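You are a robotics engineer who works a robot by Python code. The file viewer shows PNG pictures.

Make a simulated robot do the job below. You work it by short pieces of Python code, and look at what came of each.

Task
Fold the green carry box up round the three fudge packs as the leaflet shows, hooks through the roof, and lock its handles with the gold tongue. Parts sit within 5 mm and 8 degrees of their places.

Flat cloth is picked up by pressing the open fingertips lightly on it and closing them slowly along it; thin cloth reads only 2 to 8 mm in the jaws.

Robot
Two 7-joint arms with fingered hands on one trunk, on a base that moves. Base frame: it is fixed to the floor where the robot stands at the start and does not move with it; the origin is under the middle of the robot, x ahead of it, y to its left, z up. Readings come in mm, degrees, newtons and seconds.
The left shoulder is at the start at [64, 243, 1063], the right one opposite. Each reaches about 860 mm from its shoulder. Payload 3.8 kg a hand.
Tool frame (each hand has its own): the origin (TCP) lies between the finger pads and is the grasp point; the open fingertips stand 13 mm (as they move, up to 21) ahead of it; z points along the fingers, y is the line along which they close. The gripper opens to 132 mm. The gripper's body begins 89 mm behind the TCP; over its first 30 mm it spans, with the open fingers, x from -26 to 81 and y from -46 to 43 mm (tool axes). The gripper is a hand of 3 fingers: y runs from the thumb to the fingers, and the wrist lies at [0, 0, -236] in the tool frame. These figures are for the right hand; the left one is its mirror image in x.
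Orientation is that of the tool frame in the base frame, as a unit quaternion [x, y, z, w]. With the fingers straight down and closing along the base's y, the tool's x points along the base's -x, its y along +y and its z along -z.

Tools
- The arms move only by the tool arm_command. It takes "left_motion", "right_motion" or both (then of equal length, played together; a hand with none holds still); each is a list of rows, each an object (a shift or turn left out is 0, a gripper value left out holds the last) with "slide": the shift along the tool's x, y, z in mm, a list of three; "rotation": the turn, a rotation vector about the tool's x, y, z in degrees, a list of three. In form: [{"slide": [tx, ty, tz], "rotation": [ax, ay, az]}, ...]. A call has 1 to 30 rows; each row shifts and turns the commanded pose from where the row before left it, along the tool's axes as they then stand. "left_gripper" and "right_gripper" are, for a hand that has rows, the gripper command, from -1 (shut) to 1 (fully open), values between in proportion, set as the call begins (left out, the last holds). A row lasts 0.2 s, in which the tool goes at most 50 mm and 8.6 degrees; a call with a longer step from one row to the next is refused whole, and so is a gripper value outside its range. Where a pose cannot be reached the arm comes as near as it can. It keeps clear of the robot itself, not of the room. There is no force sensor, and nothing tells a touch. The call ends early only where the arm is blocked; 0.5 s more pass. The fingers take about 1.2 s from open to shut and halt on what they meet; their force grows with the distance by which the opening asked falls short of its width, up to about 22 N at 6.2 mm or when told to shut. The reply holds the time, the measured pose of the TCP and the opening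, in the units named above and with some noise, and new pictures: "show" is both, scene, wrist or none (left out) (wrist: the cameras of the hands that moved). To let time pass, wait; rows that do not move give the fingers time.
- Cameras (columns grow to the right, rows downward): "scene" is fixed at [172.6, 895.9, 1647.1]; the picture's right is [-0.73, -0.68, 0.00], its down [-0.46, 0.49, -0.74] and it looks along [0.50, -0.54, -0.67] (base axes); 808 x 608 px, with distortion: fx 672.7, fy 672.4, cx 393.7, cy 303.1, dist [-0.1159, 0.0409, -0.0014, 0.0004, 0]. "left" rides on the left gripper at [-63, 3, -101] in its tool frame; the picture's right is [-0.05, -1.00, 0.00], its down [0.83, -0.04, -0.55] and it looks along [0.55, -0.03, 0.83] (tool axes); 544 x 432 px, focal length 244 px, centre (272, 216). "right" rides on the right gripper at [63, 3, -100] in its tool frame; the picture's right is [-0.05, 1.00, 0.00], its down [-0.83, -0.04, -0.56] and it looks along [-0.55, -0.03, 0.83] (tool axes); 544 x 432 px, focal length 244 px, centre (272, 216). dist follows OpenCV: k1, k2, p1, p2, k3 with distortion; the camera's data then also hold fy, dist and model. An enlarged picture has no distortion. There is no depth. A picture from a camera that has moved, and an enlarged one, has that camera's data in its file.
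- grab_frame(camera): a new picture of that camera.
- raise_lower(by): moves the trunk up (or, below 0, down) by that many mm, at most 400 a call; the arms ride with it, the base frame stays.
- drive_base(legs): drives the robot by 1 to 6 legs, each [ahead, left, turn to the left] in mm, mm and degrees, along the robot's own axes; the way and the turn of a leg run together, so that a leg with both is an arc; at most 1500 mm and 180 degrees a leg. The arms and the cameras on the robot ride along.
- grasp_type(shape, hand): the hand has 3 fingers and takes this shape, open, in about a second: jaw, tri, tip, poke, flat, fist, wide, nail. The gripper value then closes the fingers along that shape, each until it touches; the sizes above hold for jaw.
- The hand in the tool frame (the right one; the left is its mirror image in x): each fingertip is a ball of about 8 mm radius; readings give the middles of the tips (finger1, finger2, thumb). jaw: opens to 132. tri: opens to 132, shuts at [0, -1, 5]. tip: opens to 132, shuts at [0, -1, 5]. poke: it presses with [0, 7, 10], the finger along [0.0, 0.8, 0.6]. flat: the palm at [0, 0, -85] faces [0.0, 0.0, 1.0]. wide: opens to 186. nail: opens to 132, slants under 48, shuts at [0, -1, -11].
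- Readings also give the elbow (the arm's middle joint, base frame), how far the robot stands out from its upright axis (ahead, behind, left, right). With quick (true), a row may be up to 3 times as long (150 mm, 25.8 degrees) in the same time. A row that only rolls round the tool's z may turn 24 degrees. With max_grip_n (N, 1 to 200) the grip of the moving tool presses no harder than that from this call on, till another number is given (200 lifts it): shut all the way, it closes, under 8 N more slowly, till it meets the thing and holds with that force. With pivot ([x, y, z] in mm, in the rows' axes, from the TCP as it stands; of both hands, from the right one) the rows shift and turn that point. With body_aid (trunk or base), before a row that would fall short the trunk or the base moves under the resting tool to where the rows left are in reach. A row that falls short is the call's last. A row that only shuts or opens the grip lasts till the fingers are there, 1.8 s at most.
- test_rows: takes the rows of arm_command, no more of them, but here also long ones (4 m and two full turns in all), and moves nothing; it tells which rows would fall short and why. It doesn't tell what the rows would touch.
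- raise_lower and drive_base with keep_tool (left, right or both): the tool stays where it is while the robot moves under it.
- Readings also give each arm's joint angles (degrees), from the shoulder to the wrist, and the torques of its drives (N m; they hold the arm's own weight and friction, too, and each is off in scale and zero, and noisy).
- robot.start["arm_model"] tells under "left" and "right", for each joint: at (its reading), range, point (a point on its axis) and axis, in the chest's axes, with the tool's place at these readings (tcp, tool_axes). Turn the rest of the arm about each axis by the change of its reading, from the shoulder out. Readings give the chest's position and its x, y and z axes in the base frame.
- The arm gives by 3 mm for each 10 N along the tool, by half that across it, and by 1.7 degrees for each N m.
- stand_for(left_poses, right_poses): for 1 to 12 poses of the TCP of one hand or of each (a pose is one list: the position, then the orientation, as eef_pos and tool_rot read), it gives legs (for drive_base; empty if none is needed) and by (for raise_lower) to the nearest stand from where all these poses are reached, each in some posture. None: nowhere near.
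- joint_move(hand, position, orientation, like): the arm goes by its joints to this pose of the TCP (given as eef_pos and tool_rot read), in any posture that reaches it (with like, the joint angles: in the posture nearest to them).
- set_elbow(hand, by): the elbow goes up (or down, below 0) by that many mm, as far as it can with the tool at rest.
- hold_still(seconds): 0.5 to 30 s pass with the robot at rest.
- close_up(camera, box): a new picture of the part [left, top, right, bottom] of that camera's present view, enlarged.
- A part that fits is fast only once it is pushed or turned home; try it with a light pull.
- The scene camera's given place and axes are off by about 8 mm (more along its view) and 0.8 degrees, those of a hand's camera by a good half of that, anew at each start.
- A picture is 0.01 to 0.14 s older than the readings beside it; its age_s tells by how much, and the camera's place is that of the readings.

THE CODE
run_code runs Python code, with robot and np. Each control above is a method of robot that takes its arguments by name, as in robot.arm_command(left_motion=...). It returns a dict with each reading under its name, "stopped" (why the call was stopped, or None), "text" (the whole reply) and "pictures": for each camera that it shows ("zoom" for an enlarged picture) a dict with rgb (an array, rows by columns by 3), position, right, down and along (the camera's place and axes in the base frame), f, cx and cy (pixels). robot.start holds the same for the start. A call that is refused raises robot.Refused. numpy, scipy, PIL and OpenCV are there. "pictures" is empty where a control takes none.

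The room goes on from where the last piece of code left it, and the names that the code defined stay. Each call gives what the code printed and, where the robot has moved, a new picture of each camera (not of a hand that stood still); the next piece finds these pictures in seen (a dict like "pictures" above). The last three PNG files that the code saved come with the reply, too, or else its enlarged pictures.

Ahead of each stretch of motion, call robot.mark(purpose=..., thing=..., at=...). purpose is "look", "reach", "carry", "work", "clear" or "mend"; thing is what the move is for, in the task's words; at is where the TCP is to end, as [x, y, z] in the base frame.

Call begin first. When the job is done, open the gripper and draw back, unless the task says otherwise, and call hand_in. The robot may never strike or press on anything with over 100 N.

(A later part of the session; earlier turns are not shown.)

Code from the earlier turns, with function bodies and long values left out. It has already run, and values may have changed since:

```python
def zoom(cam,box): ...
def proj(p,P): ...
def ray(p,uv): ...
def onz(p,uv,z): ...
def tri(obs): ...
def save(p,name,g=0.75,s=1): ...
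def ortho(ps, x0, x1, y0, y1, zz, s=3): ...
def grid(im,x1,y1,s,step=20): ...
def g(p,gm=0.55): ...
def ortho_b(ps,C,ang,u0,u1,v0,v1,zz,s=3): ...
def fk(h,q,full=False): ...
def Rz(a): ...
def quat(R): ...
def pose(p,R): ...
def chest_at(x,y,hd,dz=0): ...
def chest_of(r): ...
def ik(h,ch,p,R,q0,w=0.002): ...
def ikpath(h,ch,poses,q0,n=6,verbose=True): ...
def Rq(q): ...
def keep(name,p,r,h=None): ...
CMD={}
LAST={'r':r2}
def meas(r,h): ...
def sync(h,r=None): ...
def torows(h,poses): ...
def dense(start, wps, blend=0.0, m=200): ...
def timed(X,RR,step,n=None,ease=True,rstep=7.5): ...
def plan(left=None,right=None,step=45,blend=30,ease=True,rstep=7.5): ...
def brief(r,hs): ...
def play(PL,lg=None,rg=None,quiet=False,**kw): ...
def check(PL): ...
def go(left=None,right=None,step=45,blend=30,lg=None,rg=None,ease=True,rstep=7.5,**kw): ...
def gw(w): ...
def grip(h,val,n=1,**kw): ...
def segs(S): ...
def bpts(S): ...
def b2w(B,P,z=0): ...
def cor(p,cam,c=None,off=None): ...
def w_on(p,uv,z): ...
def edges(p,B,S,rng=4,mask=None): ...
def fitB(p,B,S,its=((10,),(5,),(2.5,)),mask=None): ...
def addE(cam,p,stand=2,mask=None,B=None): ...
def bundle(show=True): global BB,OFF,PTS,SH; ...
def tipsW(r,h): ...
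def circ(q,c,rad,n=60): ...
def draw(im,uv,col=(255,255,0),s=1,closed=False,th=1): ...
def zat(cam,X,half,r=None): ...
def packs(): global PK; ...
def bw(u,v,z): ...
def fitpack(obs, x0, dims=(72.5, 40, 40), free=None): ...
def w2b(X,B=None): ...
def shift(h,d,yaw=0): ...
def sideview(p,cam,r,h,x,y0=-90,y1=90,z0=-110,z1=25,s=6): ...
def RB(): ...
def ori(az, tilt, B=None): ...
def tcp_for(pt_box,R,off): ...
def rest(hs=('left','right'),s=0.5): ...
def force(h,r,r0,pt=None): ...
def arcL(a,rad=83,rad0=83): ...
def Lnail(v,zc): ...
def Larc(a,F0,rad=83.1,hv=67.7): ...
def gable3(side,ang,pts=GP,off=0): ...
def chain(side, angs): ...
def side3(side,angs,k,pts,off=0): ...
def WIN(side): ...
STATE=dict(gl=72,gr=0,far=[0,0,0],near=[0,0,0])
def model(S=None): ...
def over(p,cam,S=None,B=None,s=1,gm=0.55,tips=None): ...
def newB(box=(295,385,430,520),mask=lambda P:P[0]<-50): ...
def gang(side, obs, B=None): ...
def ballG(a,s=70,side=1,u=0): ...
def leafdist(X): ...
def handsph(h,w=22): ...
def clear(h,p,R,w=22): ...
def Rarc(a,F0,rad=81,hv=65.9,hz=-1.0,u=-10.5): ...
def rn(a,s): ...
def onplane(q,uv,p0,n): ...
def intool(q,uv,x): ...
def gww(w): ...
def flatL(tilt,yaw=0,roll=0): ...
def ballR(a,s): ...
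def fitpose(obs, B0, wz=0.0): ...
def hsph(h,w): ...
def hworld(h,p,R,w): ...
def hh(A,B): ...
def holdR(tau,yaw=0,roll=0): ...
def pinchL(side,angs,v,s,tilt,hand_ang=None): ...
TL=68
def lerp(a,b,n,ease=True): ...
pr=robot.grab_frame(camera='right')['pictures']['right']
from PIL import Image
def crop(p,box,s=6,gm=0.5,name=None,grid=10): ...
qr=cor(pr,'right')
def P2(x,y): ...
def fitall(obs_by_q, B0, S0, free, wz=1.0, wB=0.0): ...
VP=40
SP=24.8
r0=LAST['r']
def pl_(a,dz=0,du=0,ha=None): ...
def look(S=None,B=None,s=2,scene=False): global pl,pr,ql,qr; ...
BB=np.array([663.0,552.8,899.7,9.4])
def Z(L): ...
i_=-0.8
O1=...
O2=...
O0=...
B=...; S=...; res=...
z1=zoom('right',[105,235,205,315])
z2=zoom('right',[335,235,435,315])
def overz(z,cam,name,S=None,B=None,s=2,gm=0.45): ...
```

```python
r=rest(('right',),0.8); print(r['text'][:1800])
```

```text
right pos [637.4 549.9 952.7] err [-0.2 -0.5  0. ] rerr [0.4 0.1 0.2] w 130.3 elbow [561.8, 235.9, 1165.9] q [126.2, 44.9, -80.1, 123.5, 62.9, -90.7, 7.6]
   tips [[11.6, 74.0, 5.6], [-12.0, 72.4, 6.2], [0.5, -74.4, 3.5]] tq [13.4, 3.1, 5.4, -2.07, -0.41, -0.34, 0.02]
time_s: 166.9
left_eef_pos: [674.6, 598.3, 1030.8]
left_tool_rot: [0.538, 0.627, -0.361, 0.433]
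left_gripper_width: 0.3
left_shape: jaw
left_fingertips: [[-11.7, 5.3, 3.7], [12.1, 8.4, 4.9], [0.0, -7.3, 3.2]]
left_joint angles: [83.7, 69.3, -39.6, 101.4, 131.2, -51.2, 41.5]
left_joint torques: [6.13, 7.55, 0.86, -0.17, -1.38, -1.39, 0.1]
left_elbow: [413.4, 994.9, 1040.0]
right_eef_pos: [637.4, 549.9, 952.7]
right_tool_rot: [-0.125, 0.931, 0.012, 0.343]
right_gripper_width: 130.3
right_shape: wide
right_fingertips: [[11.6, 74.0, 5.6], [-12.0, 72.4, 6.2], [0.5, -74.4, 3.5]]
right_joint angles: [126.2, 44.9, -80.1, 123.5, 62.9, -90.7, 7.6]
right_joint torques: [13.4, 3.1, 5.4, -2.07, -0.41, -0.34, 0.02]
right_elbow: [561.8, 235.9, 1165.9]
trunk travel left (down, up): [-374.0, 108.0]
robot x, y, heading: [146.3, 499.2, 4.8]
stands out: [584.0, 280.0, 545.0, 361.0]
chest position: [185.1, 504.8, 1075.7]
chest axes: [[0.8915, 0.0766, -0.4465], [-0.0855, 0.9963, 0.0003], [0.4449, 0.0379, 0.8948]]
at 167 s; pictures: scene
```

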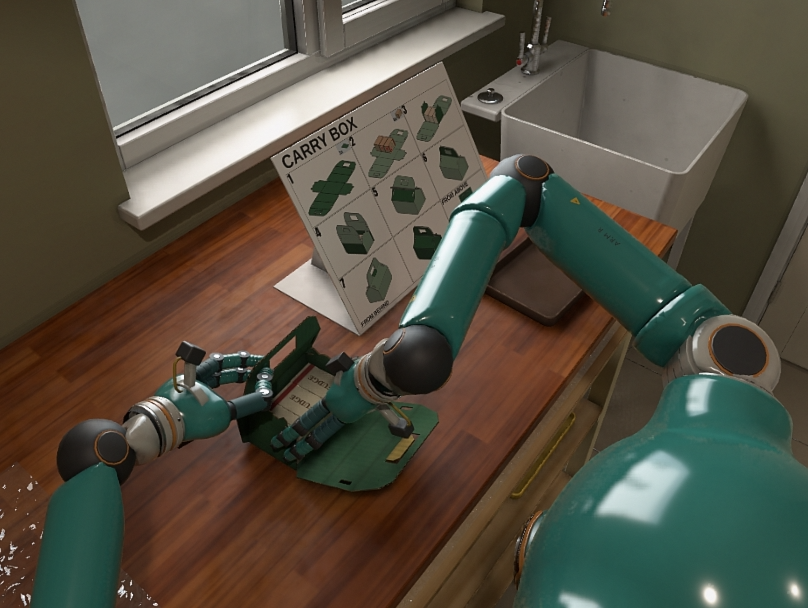

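```python
robot.mark(purpose='mend',thing='gables of the carry box',at=CMD['right'][0].tolist())
r=play({'right':[CMD['right']]*4},max_grip_n=1.5)
print(r['left_gripper_width'],r['left_fingertips'],r['left_joint torques'])
z1=zoom('right',[105,235,205,315]); z2=zoom('right',[335,235,435,315])
save(z1,'a.png',0.45,2); save(z2,'b.png',0.45,2)
```

```text
right pos [637.3 549.9 952.9] err [-0.3 -0.5  0.2] rerr [0.3 0.1 0. ] w 131.0 elbow [561.8, 235.9, 1165.9] q [126.3, 44.8, -80.1, 123.4, 62.9, -90.7, 7.6]
   tips [[11.6, 74.0, 5.6], [-11.9, 73.4, 6.0], [0.5, -74.4, 3.5]] tq [12.84, 3.33, 5.59, -1.95, -0.47, -0.26, 0.03]
0.3 [[-11.7, 5.3, 3.7], [12.1, 8.4, 4.9], [0.0, -7.3, 3.2]] [6.33, 7.57, 1.0, -0.27, -1.27, -1.29, 0.09]
at 168 s; pictures: scene, a.png, b.png
```

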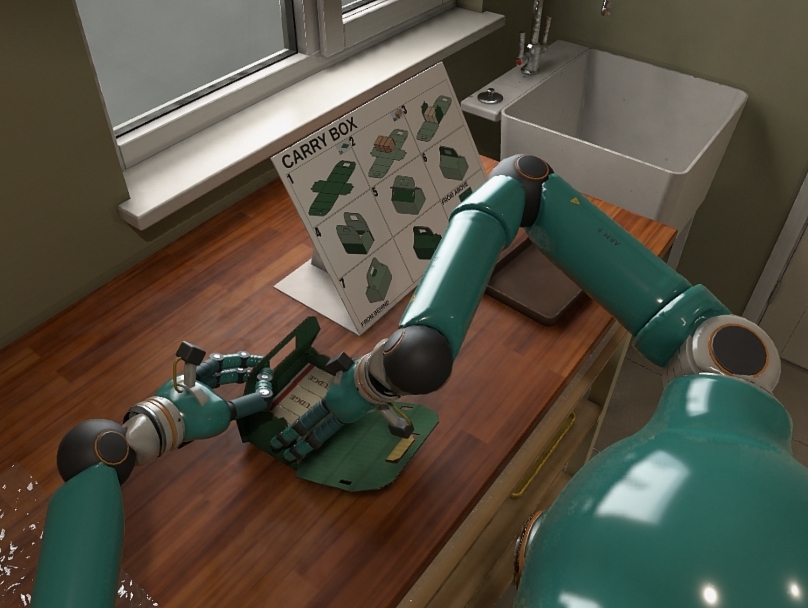

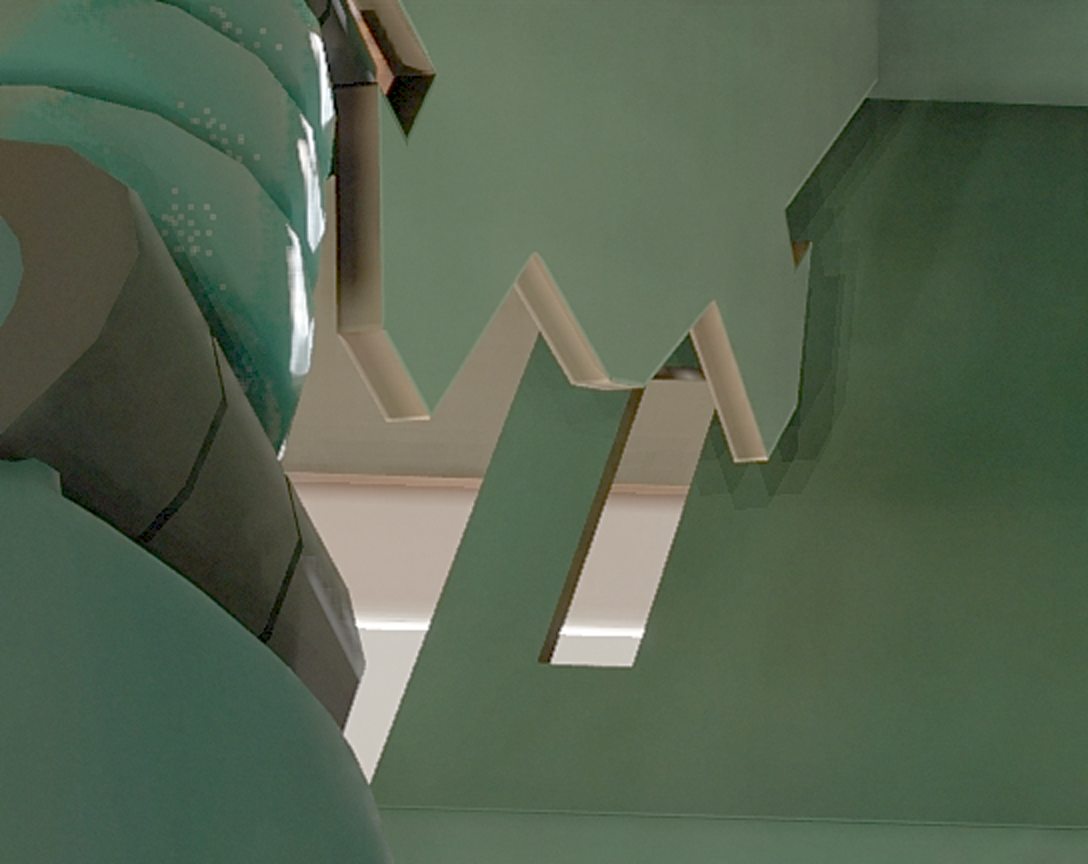

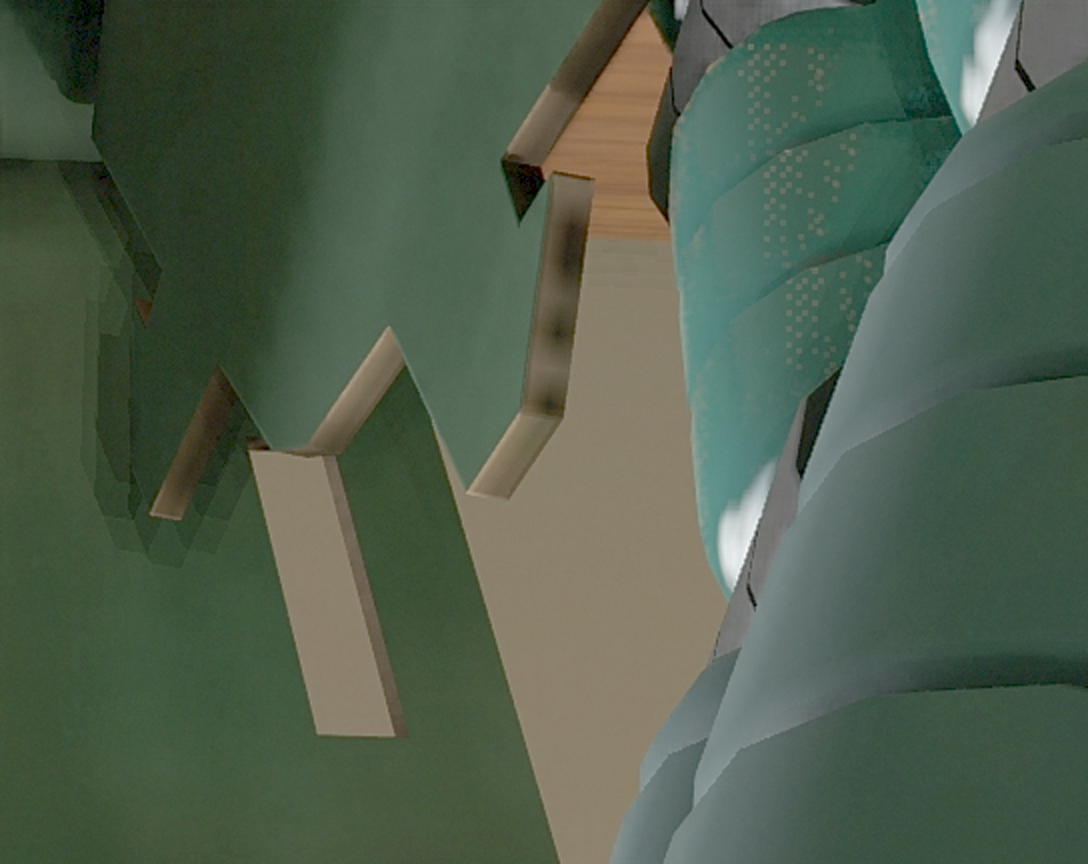

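```python
r=play({'right':[CMD['right']]*1},rg=gww(138),quiet=True); print(r['right_gripper_width'])
r=play({'right':[CMD['right']]*3},rg=gww(145.0))
z1=zoom('right',[105,235,205,315]); z2=zoom('right',[335,235,435,315])
save(z1,'a.png',0.45,2); save(z2,'b.png',0.45,2)
```

```text
136.4
right pos [637.7 549.9 952.5] err [ 0.1 -0.5 -0.2] rerr [ 0.2  0.1 -0.1] w 145.6 elbow [561.8, 238.7, 1167.8] q [126.3, 44.8, -80.2, 123.4, 62.9, -90.7, 7.6]
   tips [[12.3, 81.0, 0.4], [-12.1, 81.2, 0.5], [0.1, -81.1, 0.0]] tq [12.87, 3.68, 5.72, -2.01, -0.42, -0.19, 0.02]
at 170 s; pictures: scene, right, a.png, b.png
```

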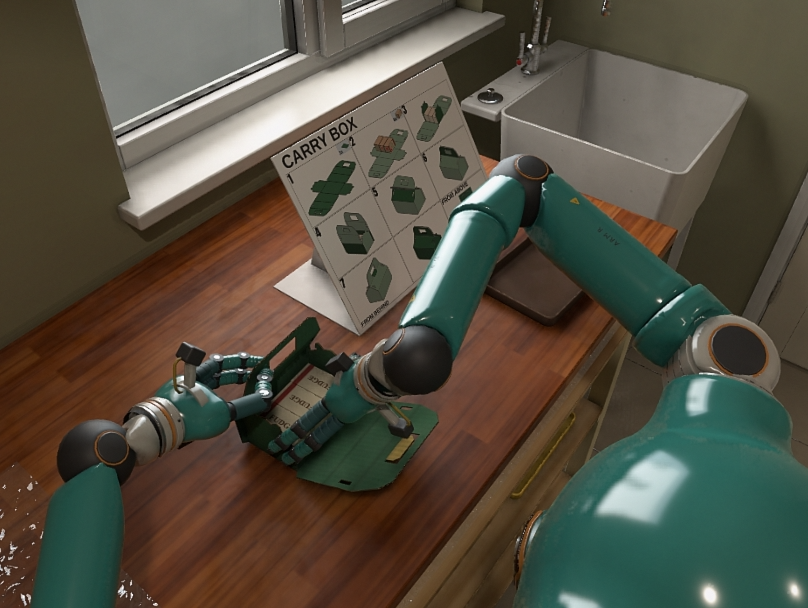

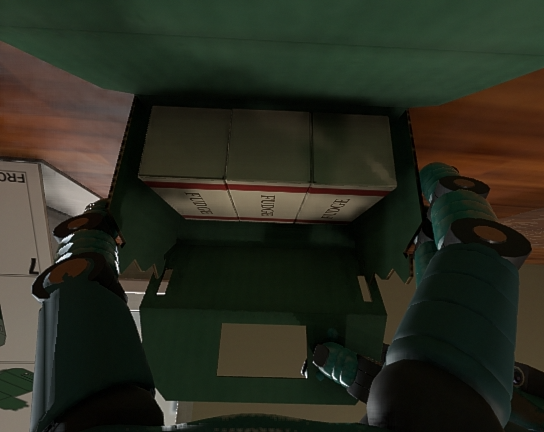

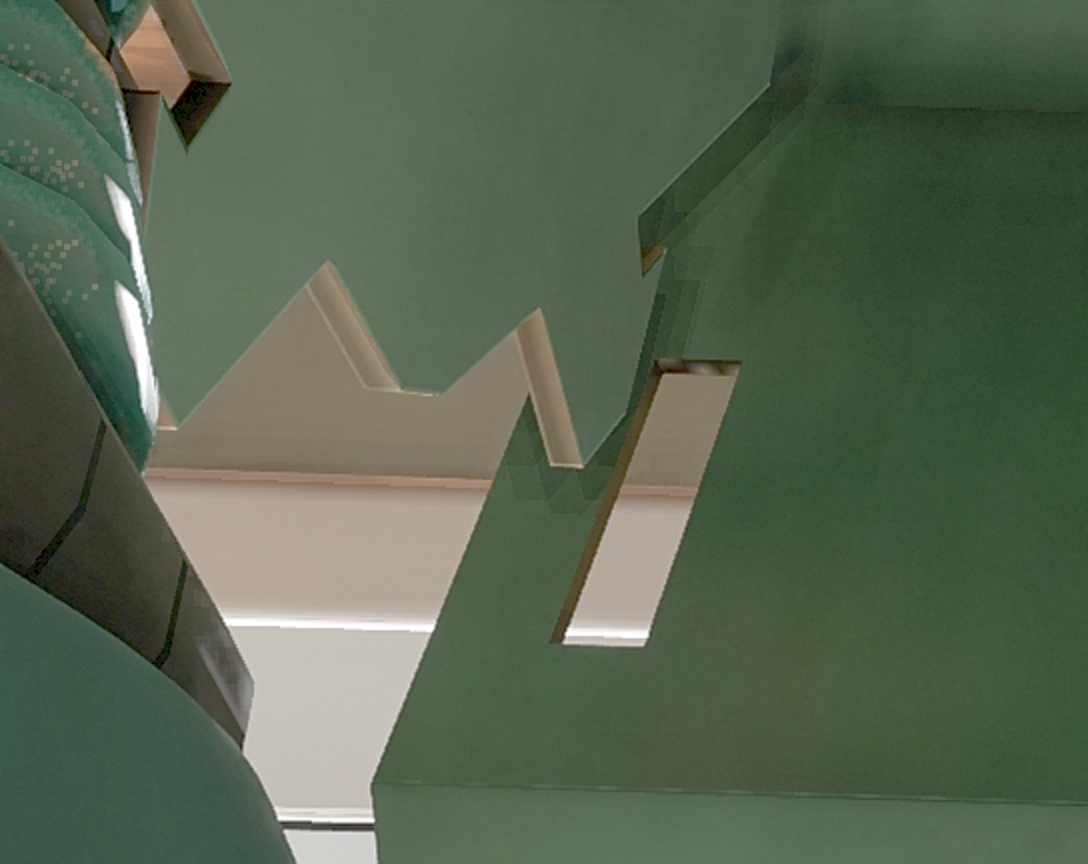

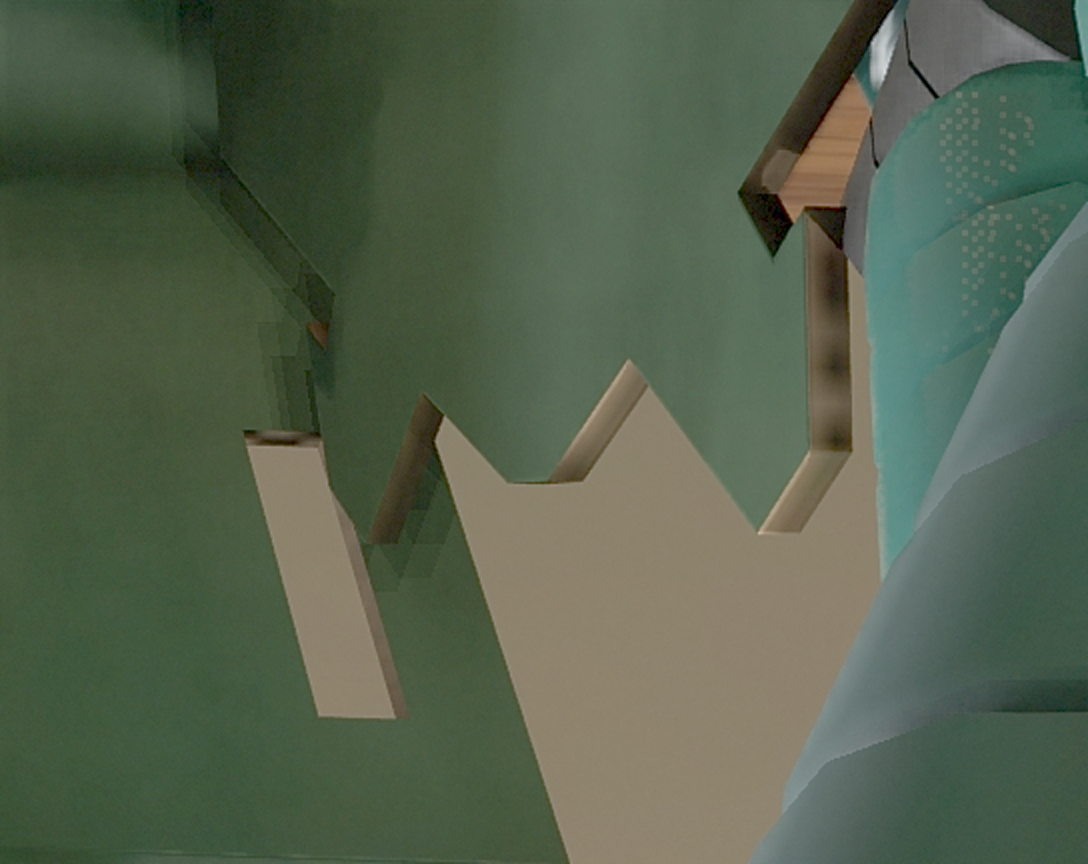

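```python
O1=Z([(('gr',(-12,77.6),i_),(328,261)),(('gr',(12,77.6),i_),(540,308)),(('gr',(21.5,86),i_),(583,468)),(('gr',(26.4,82.7),i_),(626,414)),(('gr',(41.4,59.3),i_),(770,84)),(('gr',(23.4,71),i_),(639,216)),(('gr',(25.5,74.2),i_),(643,277)),(('gr',(-23.4,71),i_),(232,83)),(('gr',(-25.5,74.2),i_),(188,151)),
(('far',1,(-65.6,22.1),i_),(742,361)),(('far',1,(-71.5,22.1),i_),(655,358)),(('far',1,(-71.5,42.1),i_),(550,643)),(('far',1,(-65.6,42.1),i_),(646,646)),(('far',1,(-78.4,50.6),i_),(372,784))])
O2=Z([(('gl',(-12,77.6),i_),(630,359)),(('gl',(12,77.6),i_),(423,393)),(('gl',(21.5,86),i_),(371,543)),(('gl',(26.4,82.7),i_),(329,484)),(('gl',(23.4,71),i_),(334,295)),(('gl',(25.5,74.2),i_),(326,349)),(('gl',(-23.4,71),i_),(738,192)),(('gl',(-25.5,74.2),i_),(774,258)),(('gl',(-21.5,86),i_),(758,534)),(('gl',(-26.4,82.7),i_),(808,450)),(('gl',(-28.4,72.7),i_),(804,208)),
(('far',1,(65.6,22.1),i_),(244,430)),(('far',1,(71.5,42.1),i_),(409,719)),(('far',1,(65.6,42.1),i_),(318,716))])
O0=[(k,np.array(v,float)) for k,v in [(('near',0,(-68.6,0)),(134,94)),(('near',0,(68.6,0)),(407,108)),(('far',2,(-26.3,7.6)),(221.5,323)),(('far',2,(26.3,7.6)),(306,325.5)),(('far',2,(-26.3,35.4)),(217.5,376)),(('far',2,(26.3,35.4)),(307,378))]]
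qr=cor(seen['right'],'right')
B,S,res=fitall([(cor(z1,'right'),O1),(cor(z2,'right'),O2),(qr,O0)],BB,STATE,[('far',0),('far',1),('far',2),('gl',),('gr',)],wz=0.3); print(B,S,res,(B[:3]-BB[:3])@RB())
print('hook v',gable3(1,S['gl'],[(26.4,82.7)]),gable3(-1,S['gr'],[(26.4,82.7)]))
r=LAST['r'];print(force('left',r,r0), w2b(meas(r,'left')[0]), w2b(CMD['left'][0]))
for a in ([85,130,96],[85,140,96],[86,150,96],[90,147,96]):
    print(a,w2b(pinchL(1,a,VP,SP,TL,90)[0]),hh(hworld('left',*pinchL(1,a,VP,SP,TL,90),2),hworld('right',*CMD['right'],145)))
```

```text
[664.2 553.8 900.3  10. ] {'gl': np.float64(89.80962188261502), 'gr': np.float64(88.89239751822826), 'far': [np.float64(86.48707589831926), np.float64(119.23083644800809), np.float64(94.45505896592367)], 'near': [np.float64(29.944987607103787), np.float64(29.944987607103787), np.float64(29.944987607103787)]} [ 0.  -0.3  0.  -0.2 -0.1 -0.4 -0.1 -0.2  0.1 -0.   0.   0.1  0.  -0.3 -0.  -0.1  0.1 -0.4  0.2  0.2  0.   0.2 -0.3 -0.  -0.1 -0.   0.1 -0.7 -0.
  0.   0.  -0.  -0.1  0.1  0.3  0.5  0.2  0.2  0.2  0.2 -0.1  0.1 -0.2  0.  -0.2 -0.2 -0.1  0.  -0.1  0.4 -0.2  0.4  0.3  0.3 -0.1  0.3  0.7  0.2
  0.6 -0.4 -0.1  0.1 -0.1  0.3 -0.8 -0.5 -0.2 -0. ] [1.4 0.7 0.6]
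hook v [[26.4 68.9 81.9]] [[ 26.4 -70.2  81.9]]
[-1.8 -2.5 11.9] [ 19.1  45.5 129.8] [ 19.8  44.2 121.8]
[85, 130, 96] [ 13.   44.2 124.3] (np.float64(26.8), 34, 18)
[85, 140, 96] [  6.8  44.2 118. ] (np.float64(18.5), 34, 19)
[86, 150, 96] [  0.7  44.2 110.9] (np.float64(9.3), 36, 19)
[90, 147, 96] [ -2.1  44.2 113.3] (np.float64(9.6), 36, 18)
at 170 s; pictures: none, as the robot has not moved
```

```python
STATE.update(S); BB=np.array([663.5,553.4,899.7,9.8])
W=[pl_([87,134,94],-5.5,ha=87)]
print(w2b(W[0][0]))
robot.mark(purpose='work',thing='far roof of the carry box',at=W[-1][0].tolist())
r=go(right=[shift('right',(0,0.7,0))],quiet=True)
r=go(left=W,step=3,rstep=3)
print(force('left',r,r0), w2b(meas(r,'left')[0]), r['right_gripper_width'],w2b(meas(r,'right')[0]))
z1=zoom('right',[105,235,205,315]); z2=zoom('right',[335,235,435,315])
save(z1,'a.png',0.45,2); save(z2,'b.png',0.45,2)
```

```text
[  9.3  44.2 116.6]
left pos [ 666.5  597.1 1021.1] err [ 1.4 -1.4  4.8] rerr [-0.3 -0.7  0. ] w 0.3 elbow [408.3, 997.9, 1042.3] q [82.3, 70.1, -40.0, 103.4, 131.7, -50.3, 43.9]
   tips [[-11.6, 6.6, 5.8], [11.6, 7.9, 4.3], [0.0, -7.3, 3.2]] tq [8.99, 8.43, 4.58, 0.21, -0.35, -0.34, 0.07]
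[-1.6 -3.8  7.5] [ 10.4  42.6 121.4] 145.6 [-25.1   0.4  53.7]
at 172 s; pictures: scene, left, a.png, b.png
```

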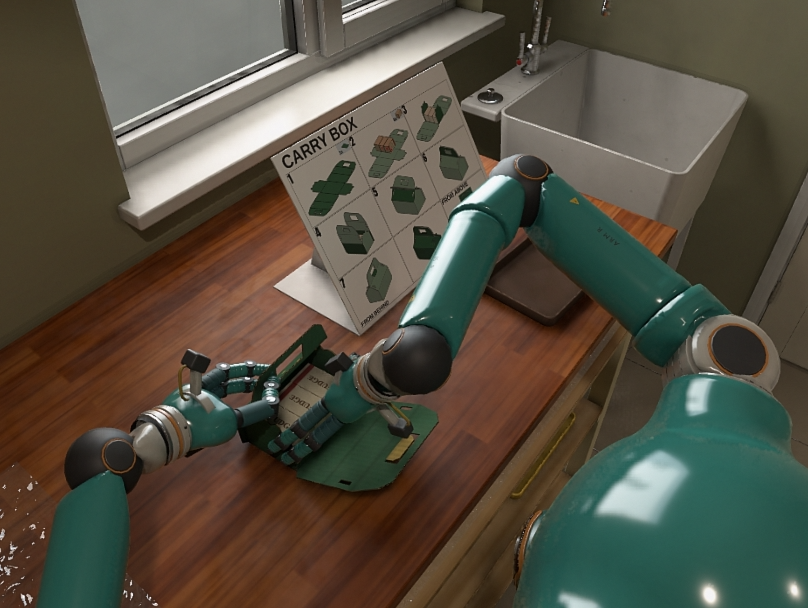

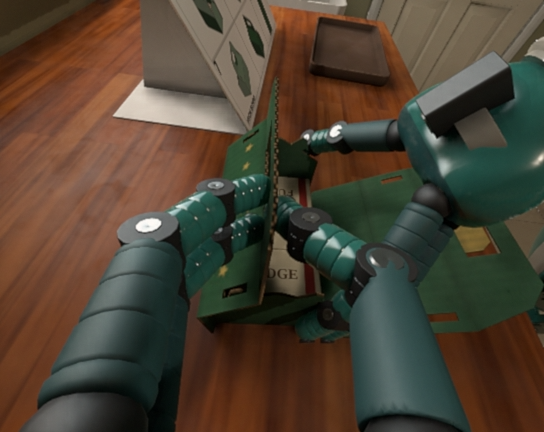

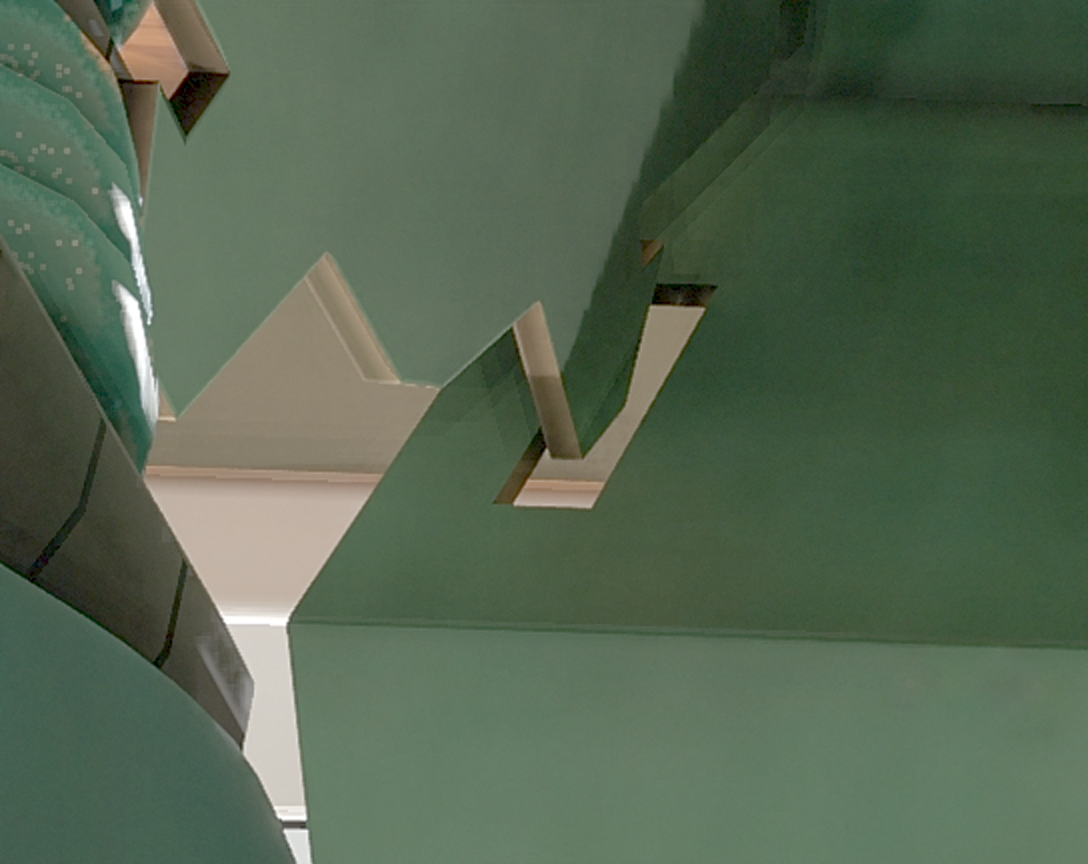

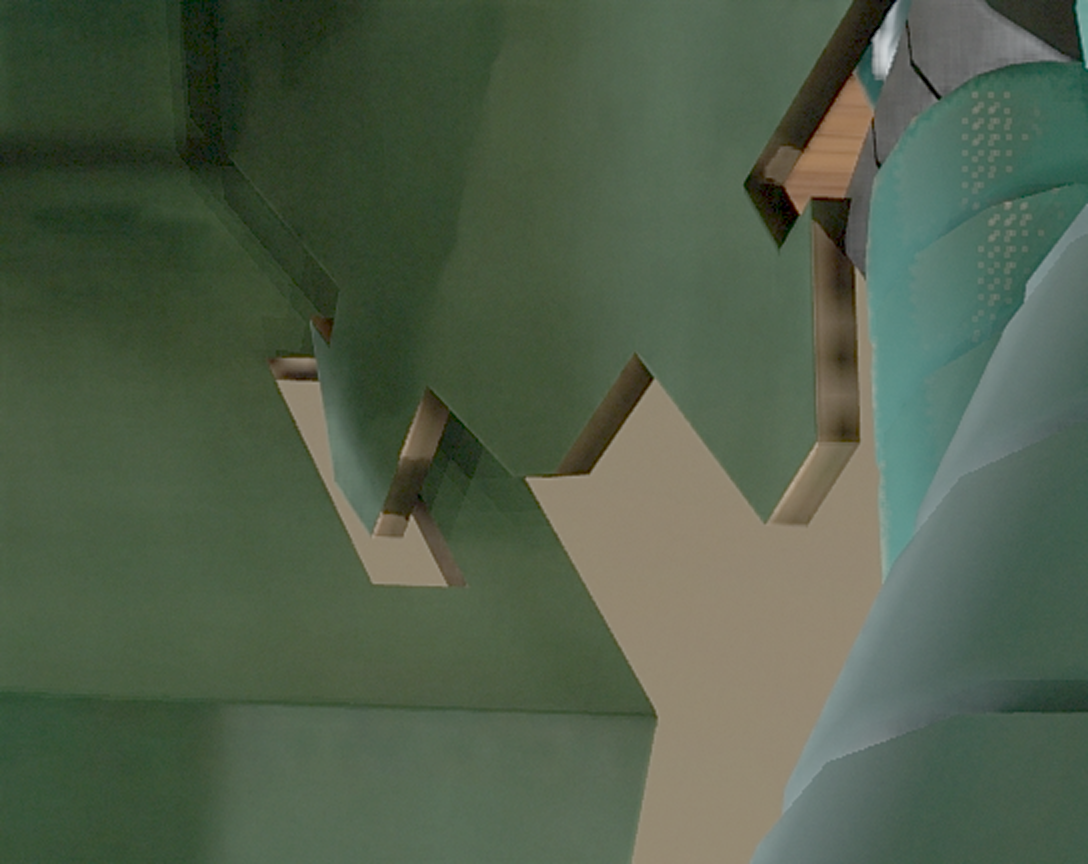

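```python
W=[pl_([86,143,94],-5,-1,ha=87),pl_([86,151,94],-5,-1,ha=87)]
print([w2b(w[0]) for w in W],hh(hworld('left',*pl_([86,151,94],0,0,ha=87),2),hworld('right',*CMD['right'],145)))
robot.mark(purpose='work',thing='far roof of the carry box',at=W[-1][0].tolist())
r=go(left=W,step=4,blend=4,rstep=3)
print(force('left',r,r0), w2b(meas(r,'left')[0]), r['right_gripper_width'],w2b(meas(r,'right')[0]))
z1=zoom('right',[105,225,205,305]); z2=zoom('right',[335,225,435,305]); z3=zoom('left',[190,260,290,340])
save(z1,'a.png',0.45,2); save(z2,'b.png',0.45,2); save(z3,'c.png',0.45,2)
```

```text
[array([  4. ,  44.2, 111.1]), array([  0.2,  44.2, 105.2])] (np.float64(11.0), 36, 19)
left pos [ 656.   597.7 1011.9] err [-0.2  0.7  7. ] rerr [-0.3 -0.7  0.1] w 0.1 elbow [398.9, 1000.3, 1034.8] q [80.6, 70.8, -39.8, 105.8, 131.1, -48.6, 44.2]
   tips [[-12.1, 6.4, 3.7], [11.6, 7.9, 4.3], [0.1, -5.9, 3.6]] tq [7.9, 7.4, 2.05, 1.07, -0.55, -1.23, 0.14]
[ 0.1 -1.9 12.1] [  0.1  44.9 112.2] 145.7 [-25.1   0.6  53.5]
at 174 s; pictures: scene, left, a.png, b.png, c.png
```

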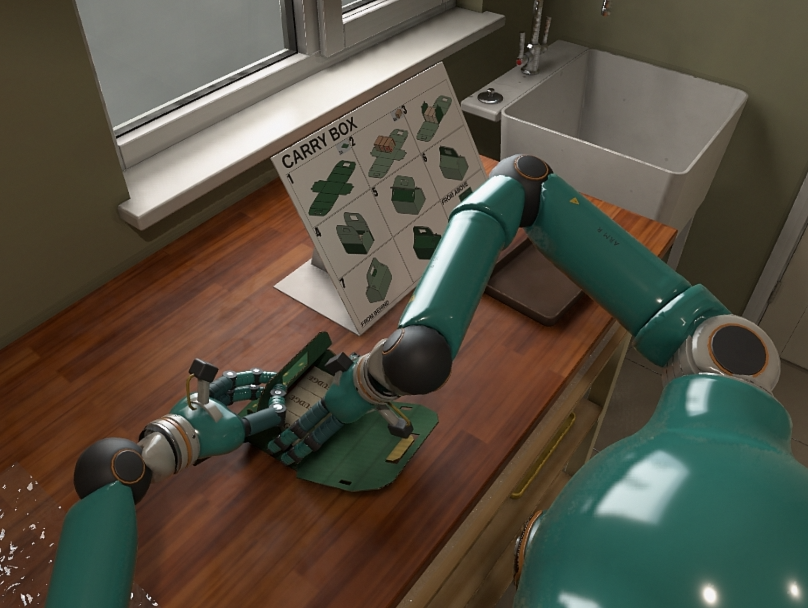

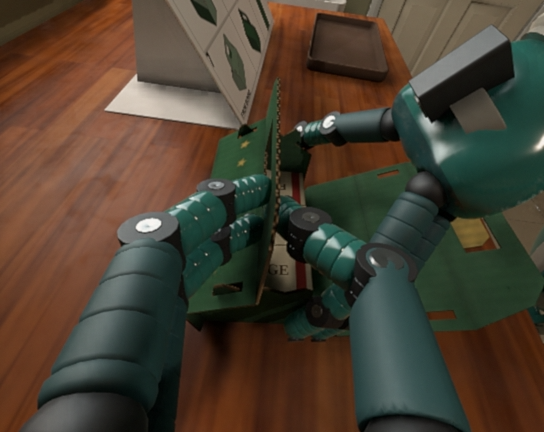

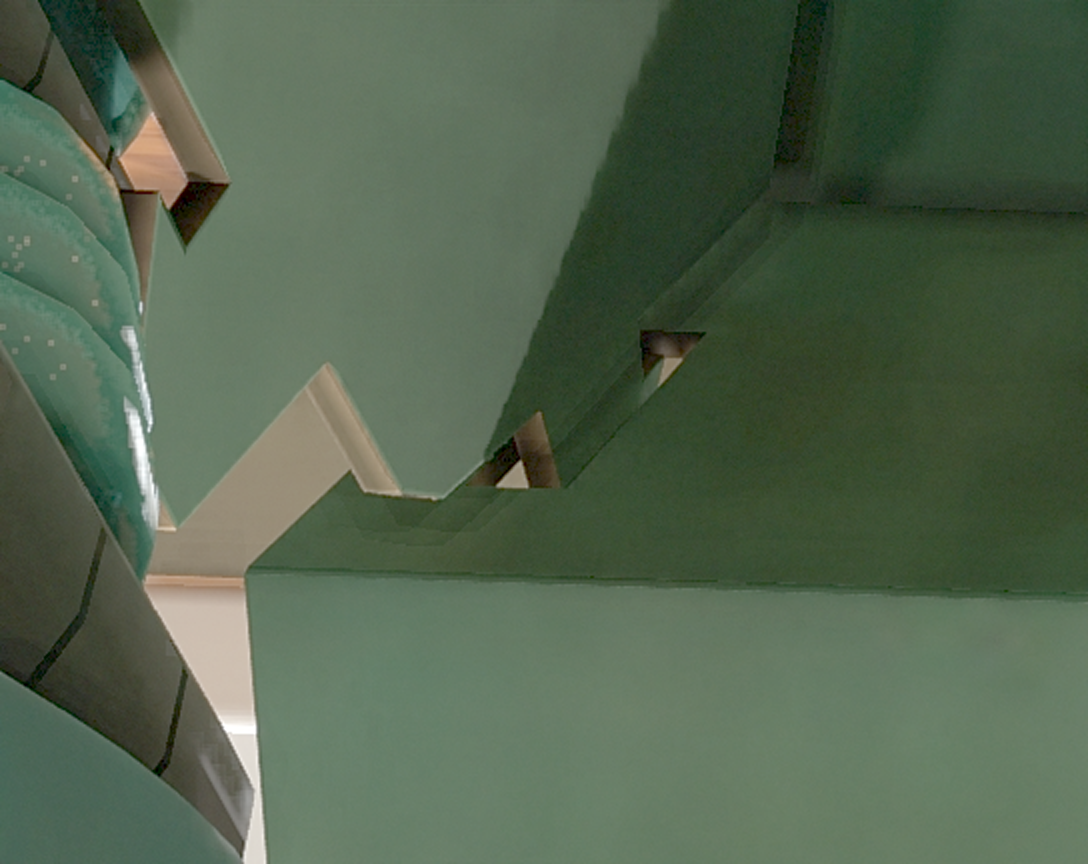

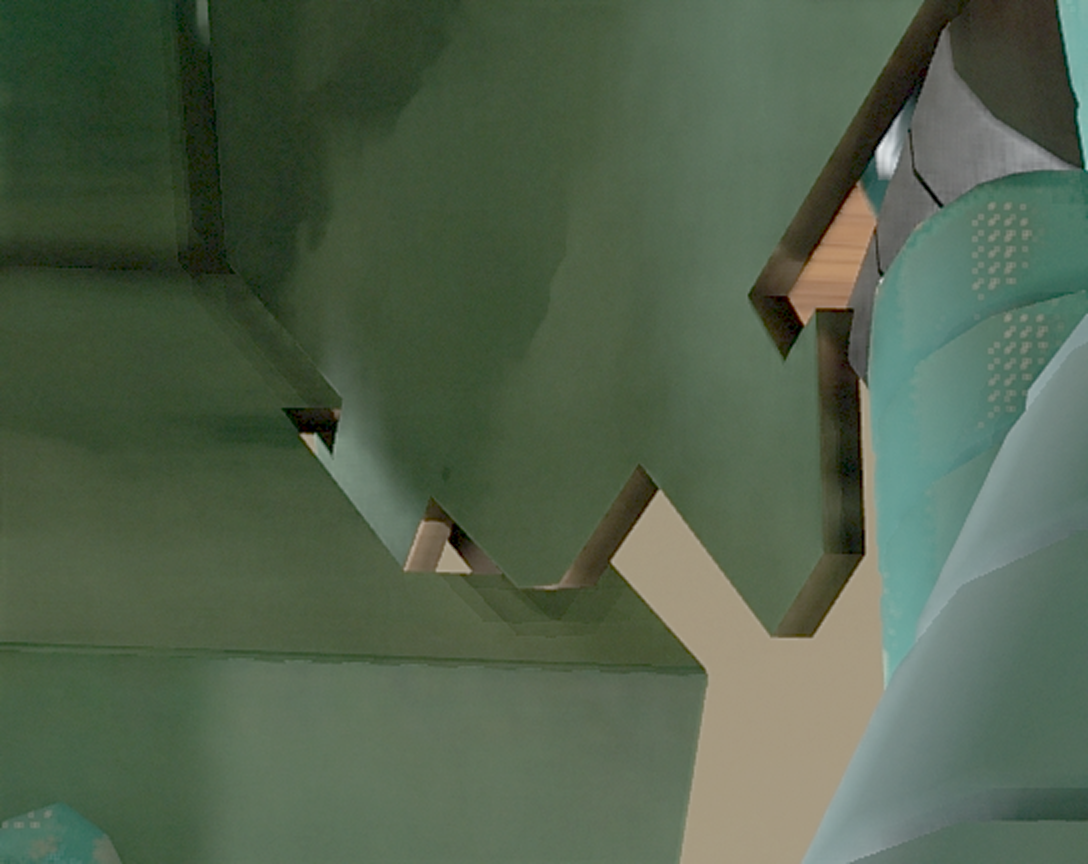

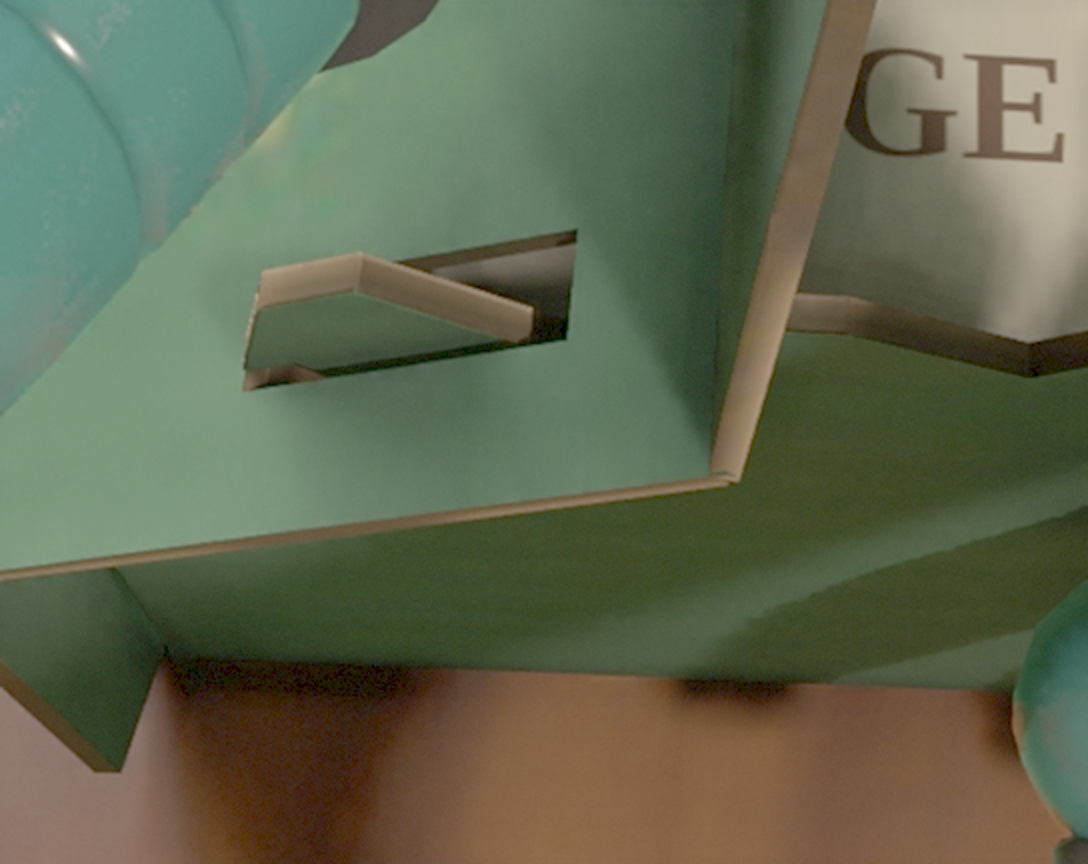

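```python
O1=Z([(('gr',(-12,77.6),i_),(329,363)),(('gr',(12,77.6),i_),(540,411)),(('gr',(23.4,71),i_),(640,318)),(('gr',(-23.4,71),i_),(229,183)),(('gr',(-25.5,74.2),i_),(186,252)),
(('far',1,(-65.6,22.1),i_),(707,331)),(('far',1,(-65.6,42.1),i_),(563,488)),(('far',1,(-78.4,50.6),i_),(247,568))])
O2=Z([(('gl',(-12,77.6),i_),(641,464)),(('gl',(12,77.6),i_),(431,497)),(('gl',(23.4,71),i_),(342,398)),(('gl',(25.5,74.2),i_),(334,455)),(('gl',(-23.4,71),i_),(749,294)),(('gl',(-25.5,74.2),i_),(785,360)),(('gl',(-21.5,86),i_),(772,635)),(('gl',(-26.4,82.7),i_),(824,553)),(('gl',(-28.4,72.7),i_),(816,309)),
(('far',1,(65.6,22.1),i_),(282,407)),(('far',1,(71.5,42.1),i_),(503,574)),(('far',1,(65.6,42.1),i_),(404,571)),(('far',1,(78.4,50.6),i_),(706,670))])
STATE['far']=[86,148,94]
B,S,res=fitall([(cor(z1,'right'),O1),(cor(z2,'right'),O2),(qr,O0[:2])],BB,STATE,[('far',0),('far',1),('gl',),('gr',)],wz=0.3); print(B,S,res,(B[:3]-BB[:3])@RB())
print(side3(1,S['far'],1,[(68.6,22.1)],0.8),side3(1,S['far'],1,[(68.6,22.1)],-0.8),side3(1,S['far'],1,[(68.6,50.6)]))
z4=zoom('left',[215,95,295,160]); save(z4,'a.png',0.45,2)
overz(z3,'left','b.png',S,B)
z5=zoom('left',[205,275,255,305]); save(z5,'c.png',0.45,2)
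```

```text
[664.3 554.1 900.1  10.4] {'gl': np.float64(88.80505171214365), 'gr': np.float64(89.34195037631318), 'far': [np.float64(88.38290925552396), np.float64(147.2090494940399), 94], 'near': [np.float64(29.944987607103787), np.float64(29.944987607103787), np.float64(29.944987607103787)]} [-0.1 -0.2  0.1 -0.1  0.   0.2 -0.   0.1  0.  -0.3 -0.4  0.3 -0.4  0.2 -0.4 -0.4 -0.  -0.2  0.3 -0.1  0.4  0.2  0.4  0.1 -0.2  0.1 -0.2 -0.  -0.1
 -0.1 -0.2 -0.  -0.2  0.4 -0.3  0.2  0.   0.2 -0.3  0.2 -0.4 -0.3  1.1  0.5  0.8 -1. ] [0.9 0.6 0.4]
[[26.5 68.6 72. ]] [[25.6 68.6 70.7]] [[ 2.1 68.6 86.8]]
at 174 s; pictures: a.png, b.png, c.png
```

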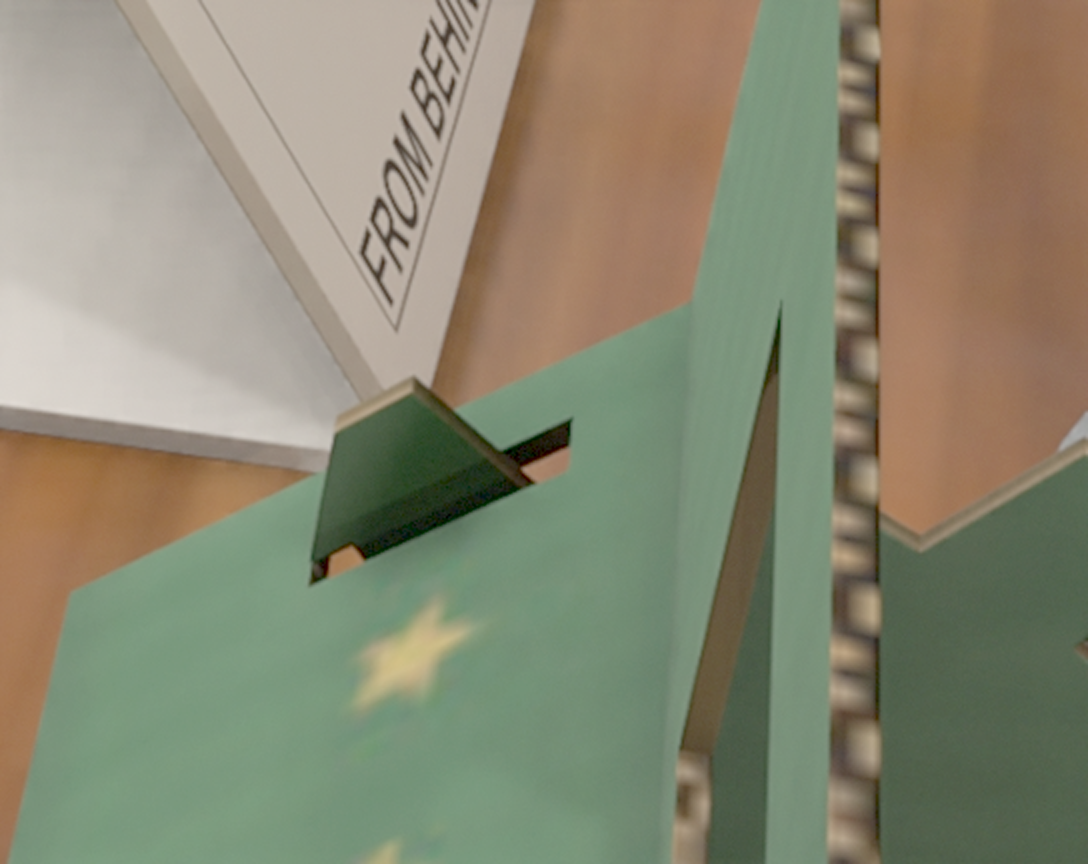

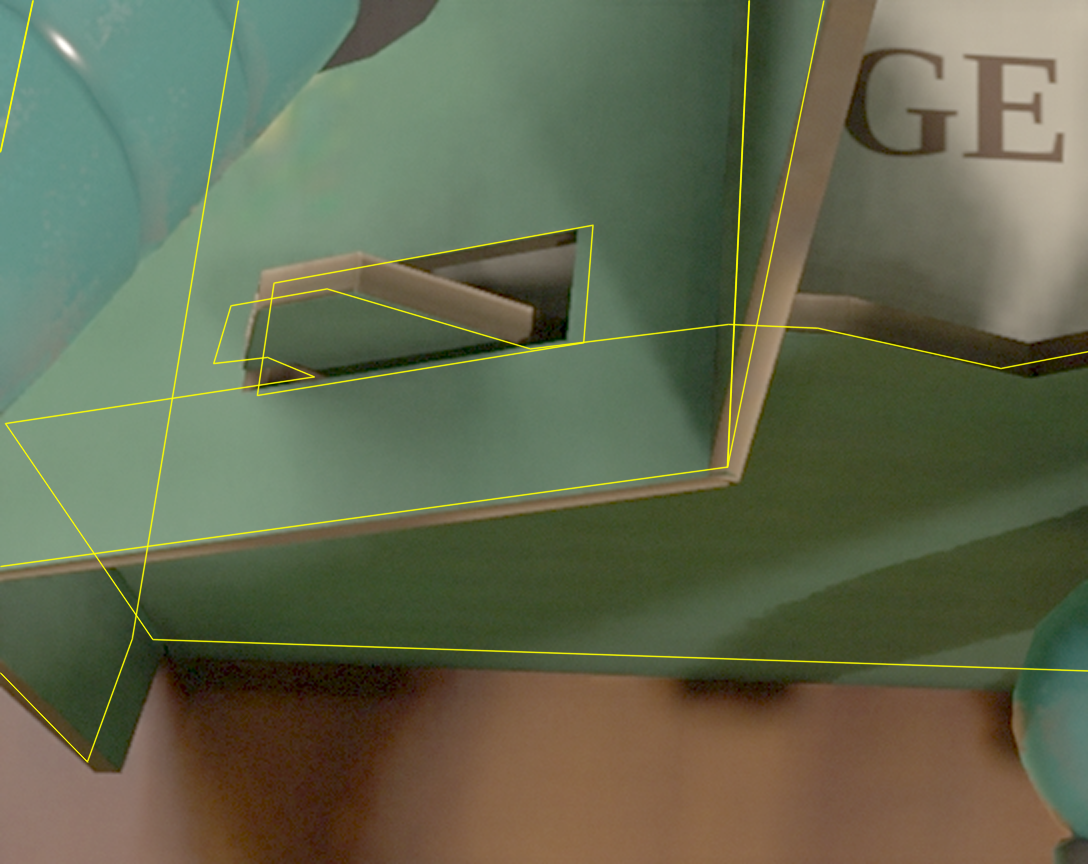

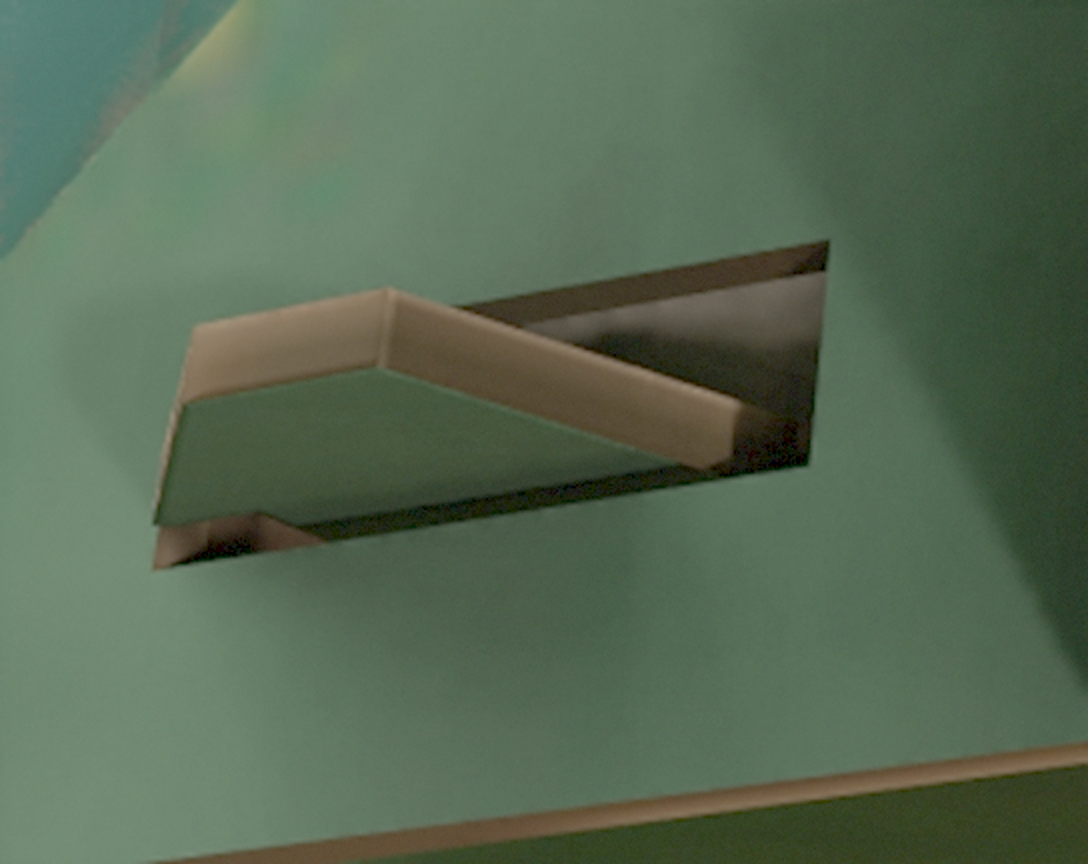

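```python
STATE.update(S)
W=[shift('left',(0.5,0,-3.5))]
robot.mark(purpose='work',thing='far roof of the carry box',at=W[-1][0].tolist())
r=go(left=W,step=3)
print(force('left',r,r0), w2b(meas(r,'left')[0]))
z4=zoom('left',[228,118,268,146]); save(z4,'a.png',0.45,2)
z5=zoom('left',[205,275,255,305]); save(z5,'c.png',0.45,2)
z2=zoom('right',[335,225,435,305]); save(z2,'b.png',0.45,2)
```

```text
left pos [ 656.   596.3 1010.4] err [-0.7 -0.7  9. ] rerr [-0.3 -0.6 -0.1] w 0.6 elbow [399.5, 1003.5, 1036.3] q [80.1, 70.8, -39.8, 106.0, 131.1, -48.4, 43.9]
   tips [[-12.1, 6.4, 3.7], [11.6, 7.9, 4.3], [0.1, -5.9, 3.6]] tq [6.44, 7.13, 1.97, 0.16, -1.05, -0.95, 0.01]
[-2.4 -0.9 13.8] [ -0.1  43.6 110.7]
at 175 s; pictures: scene, left, a.png, c.png, b.png
```

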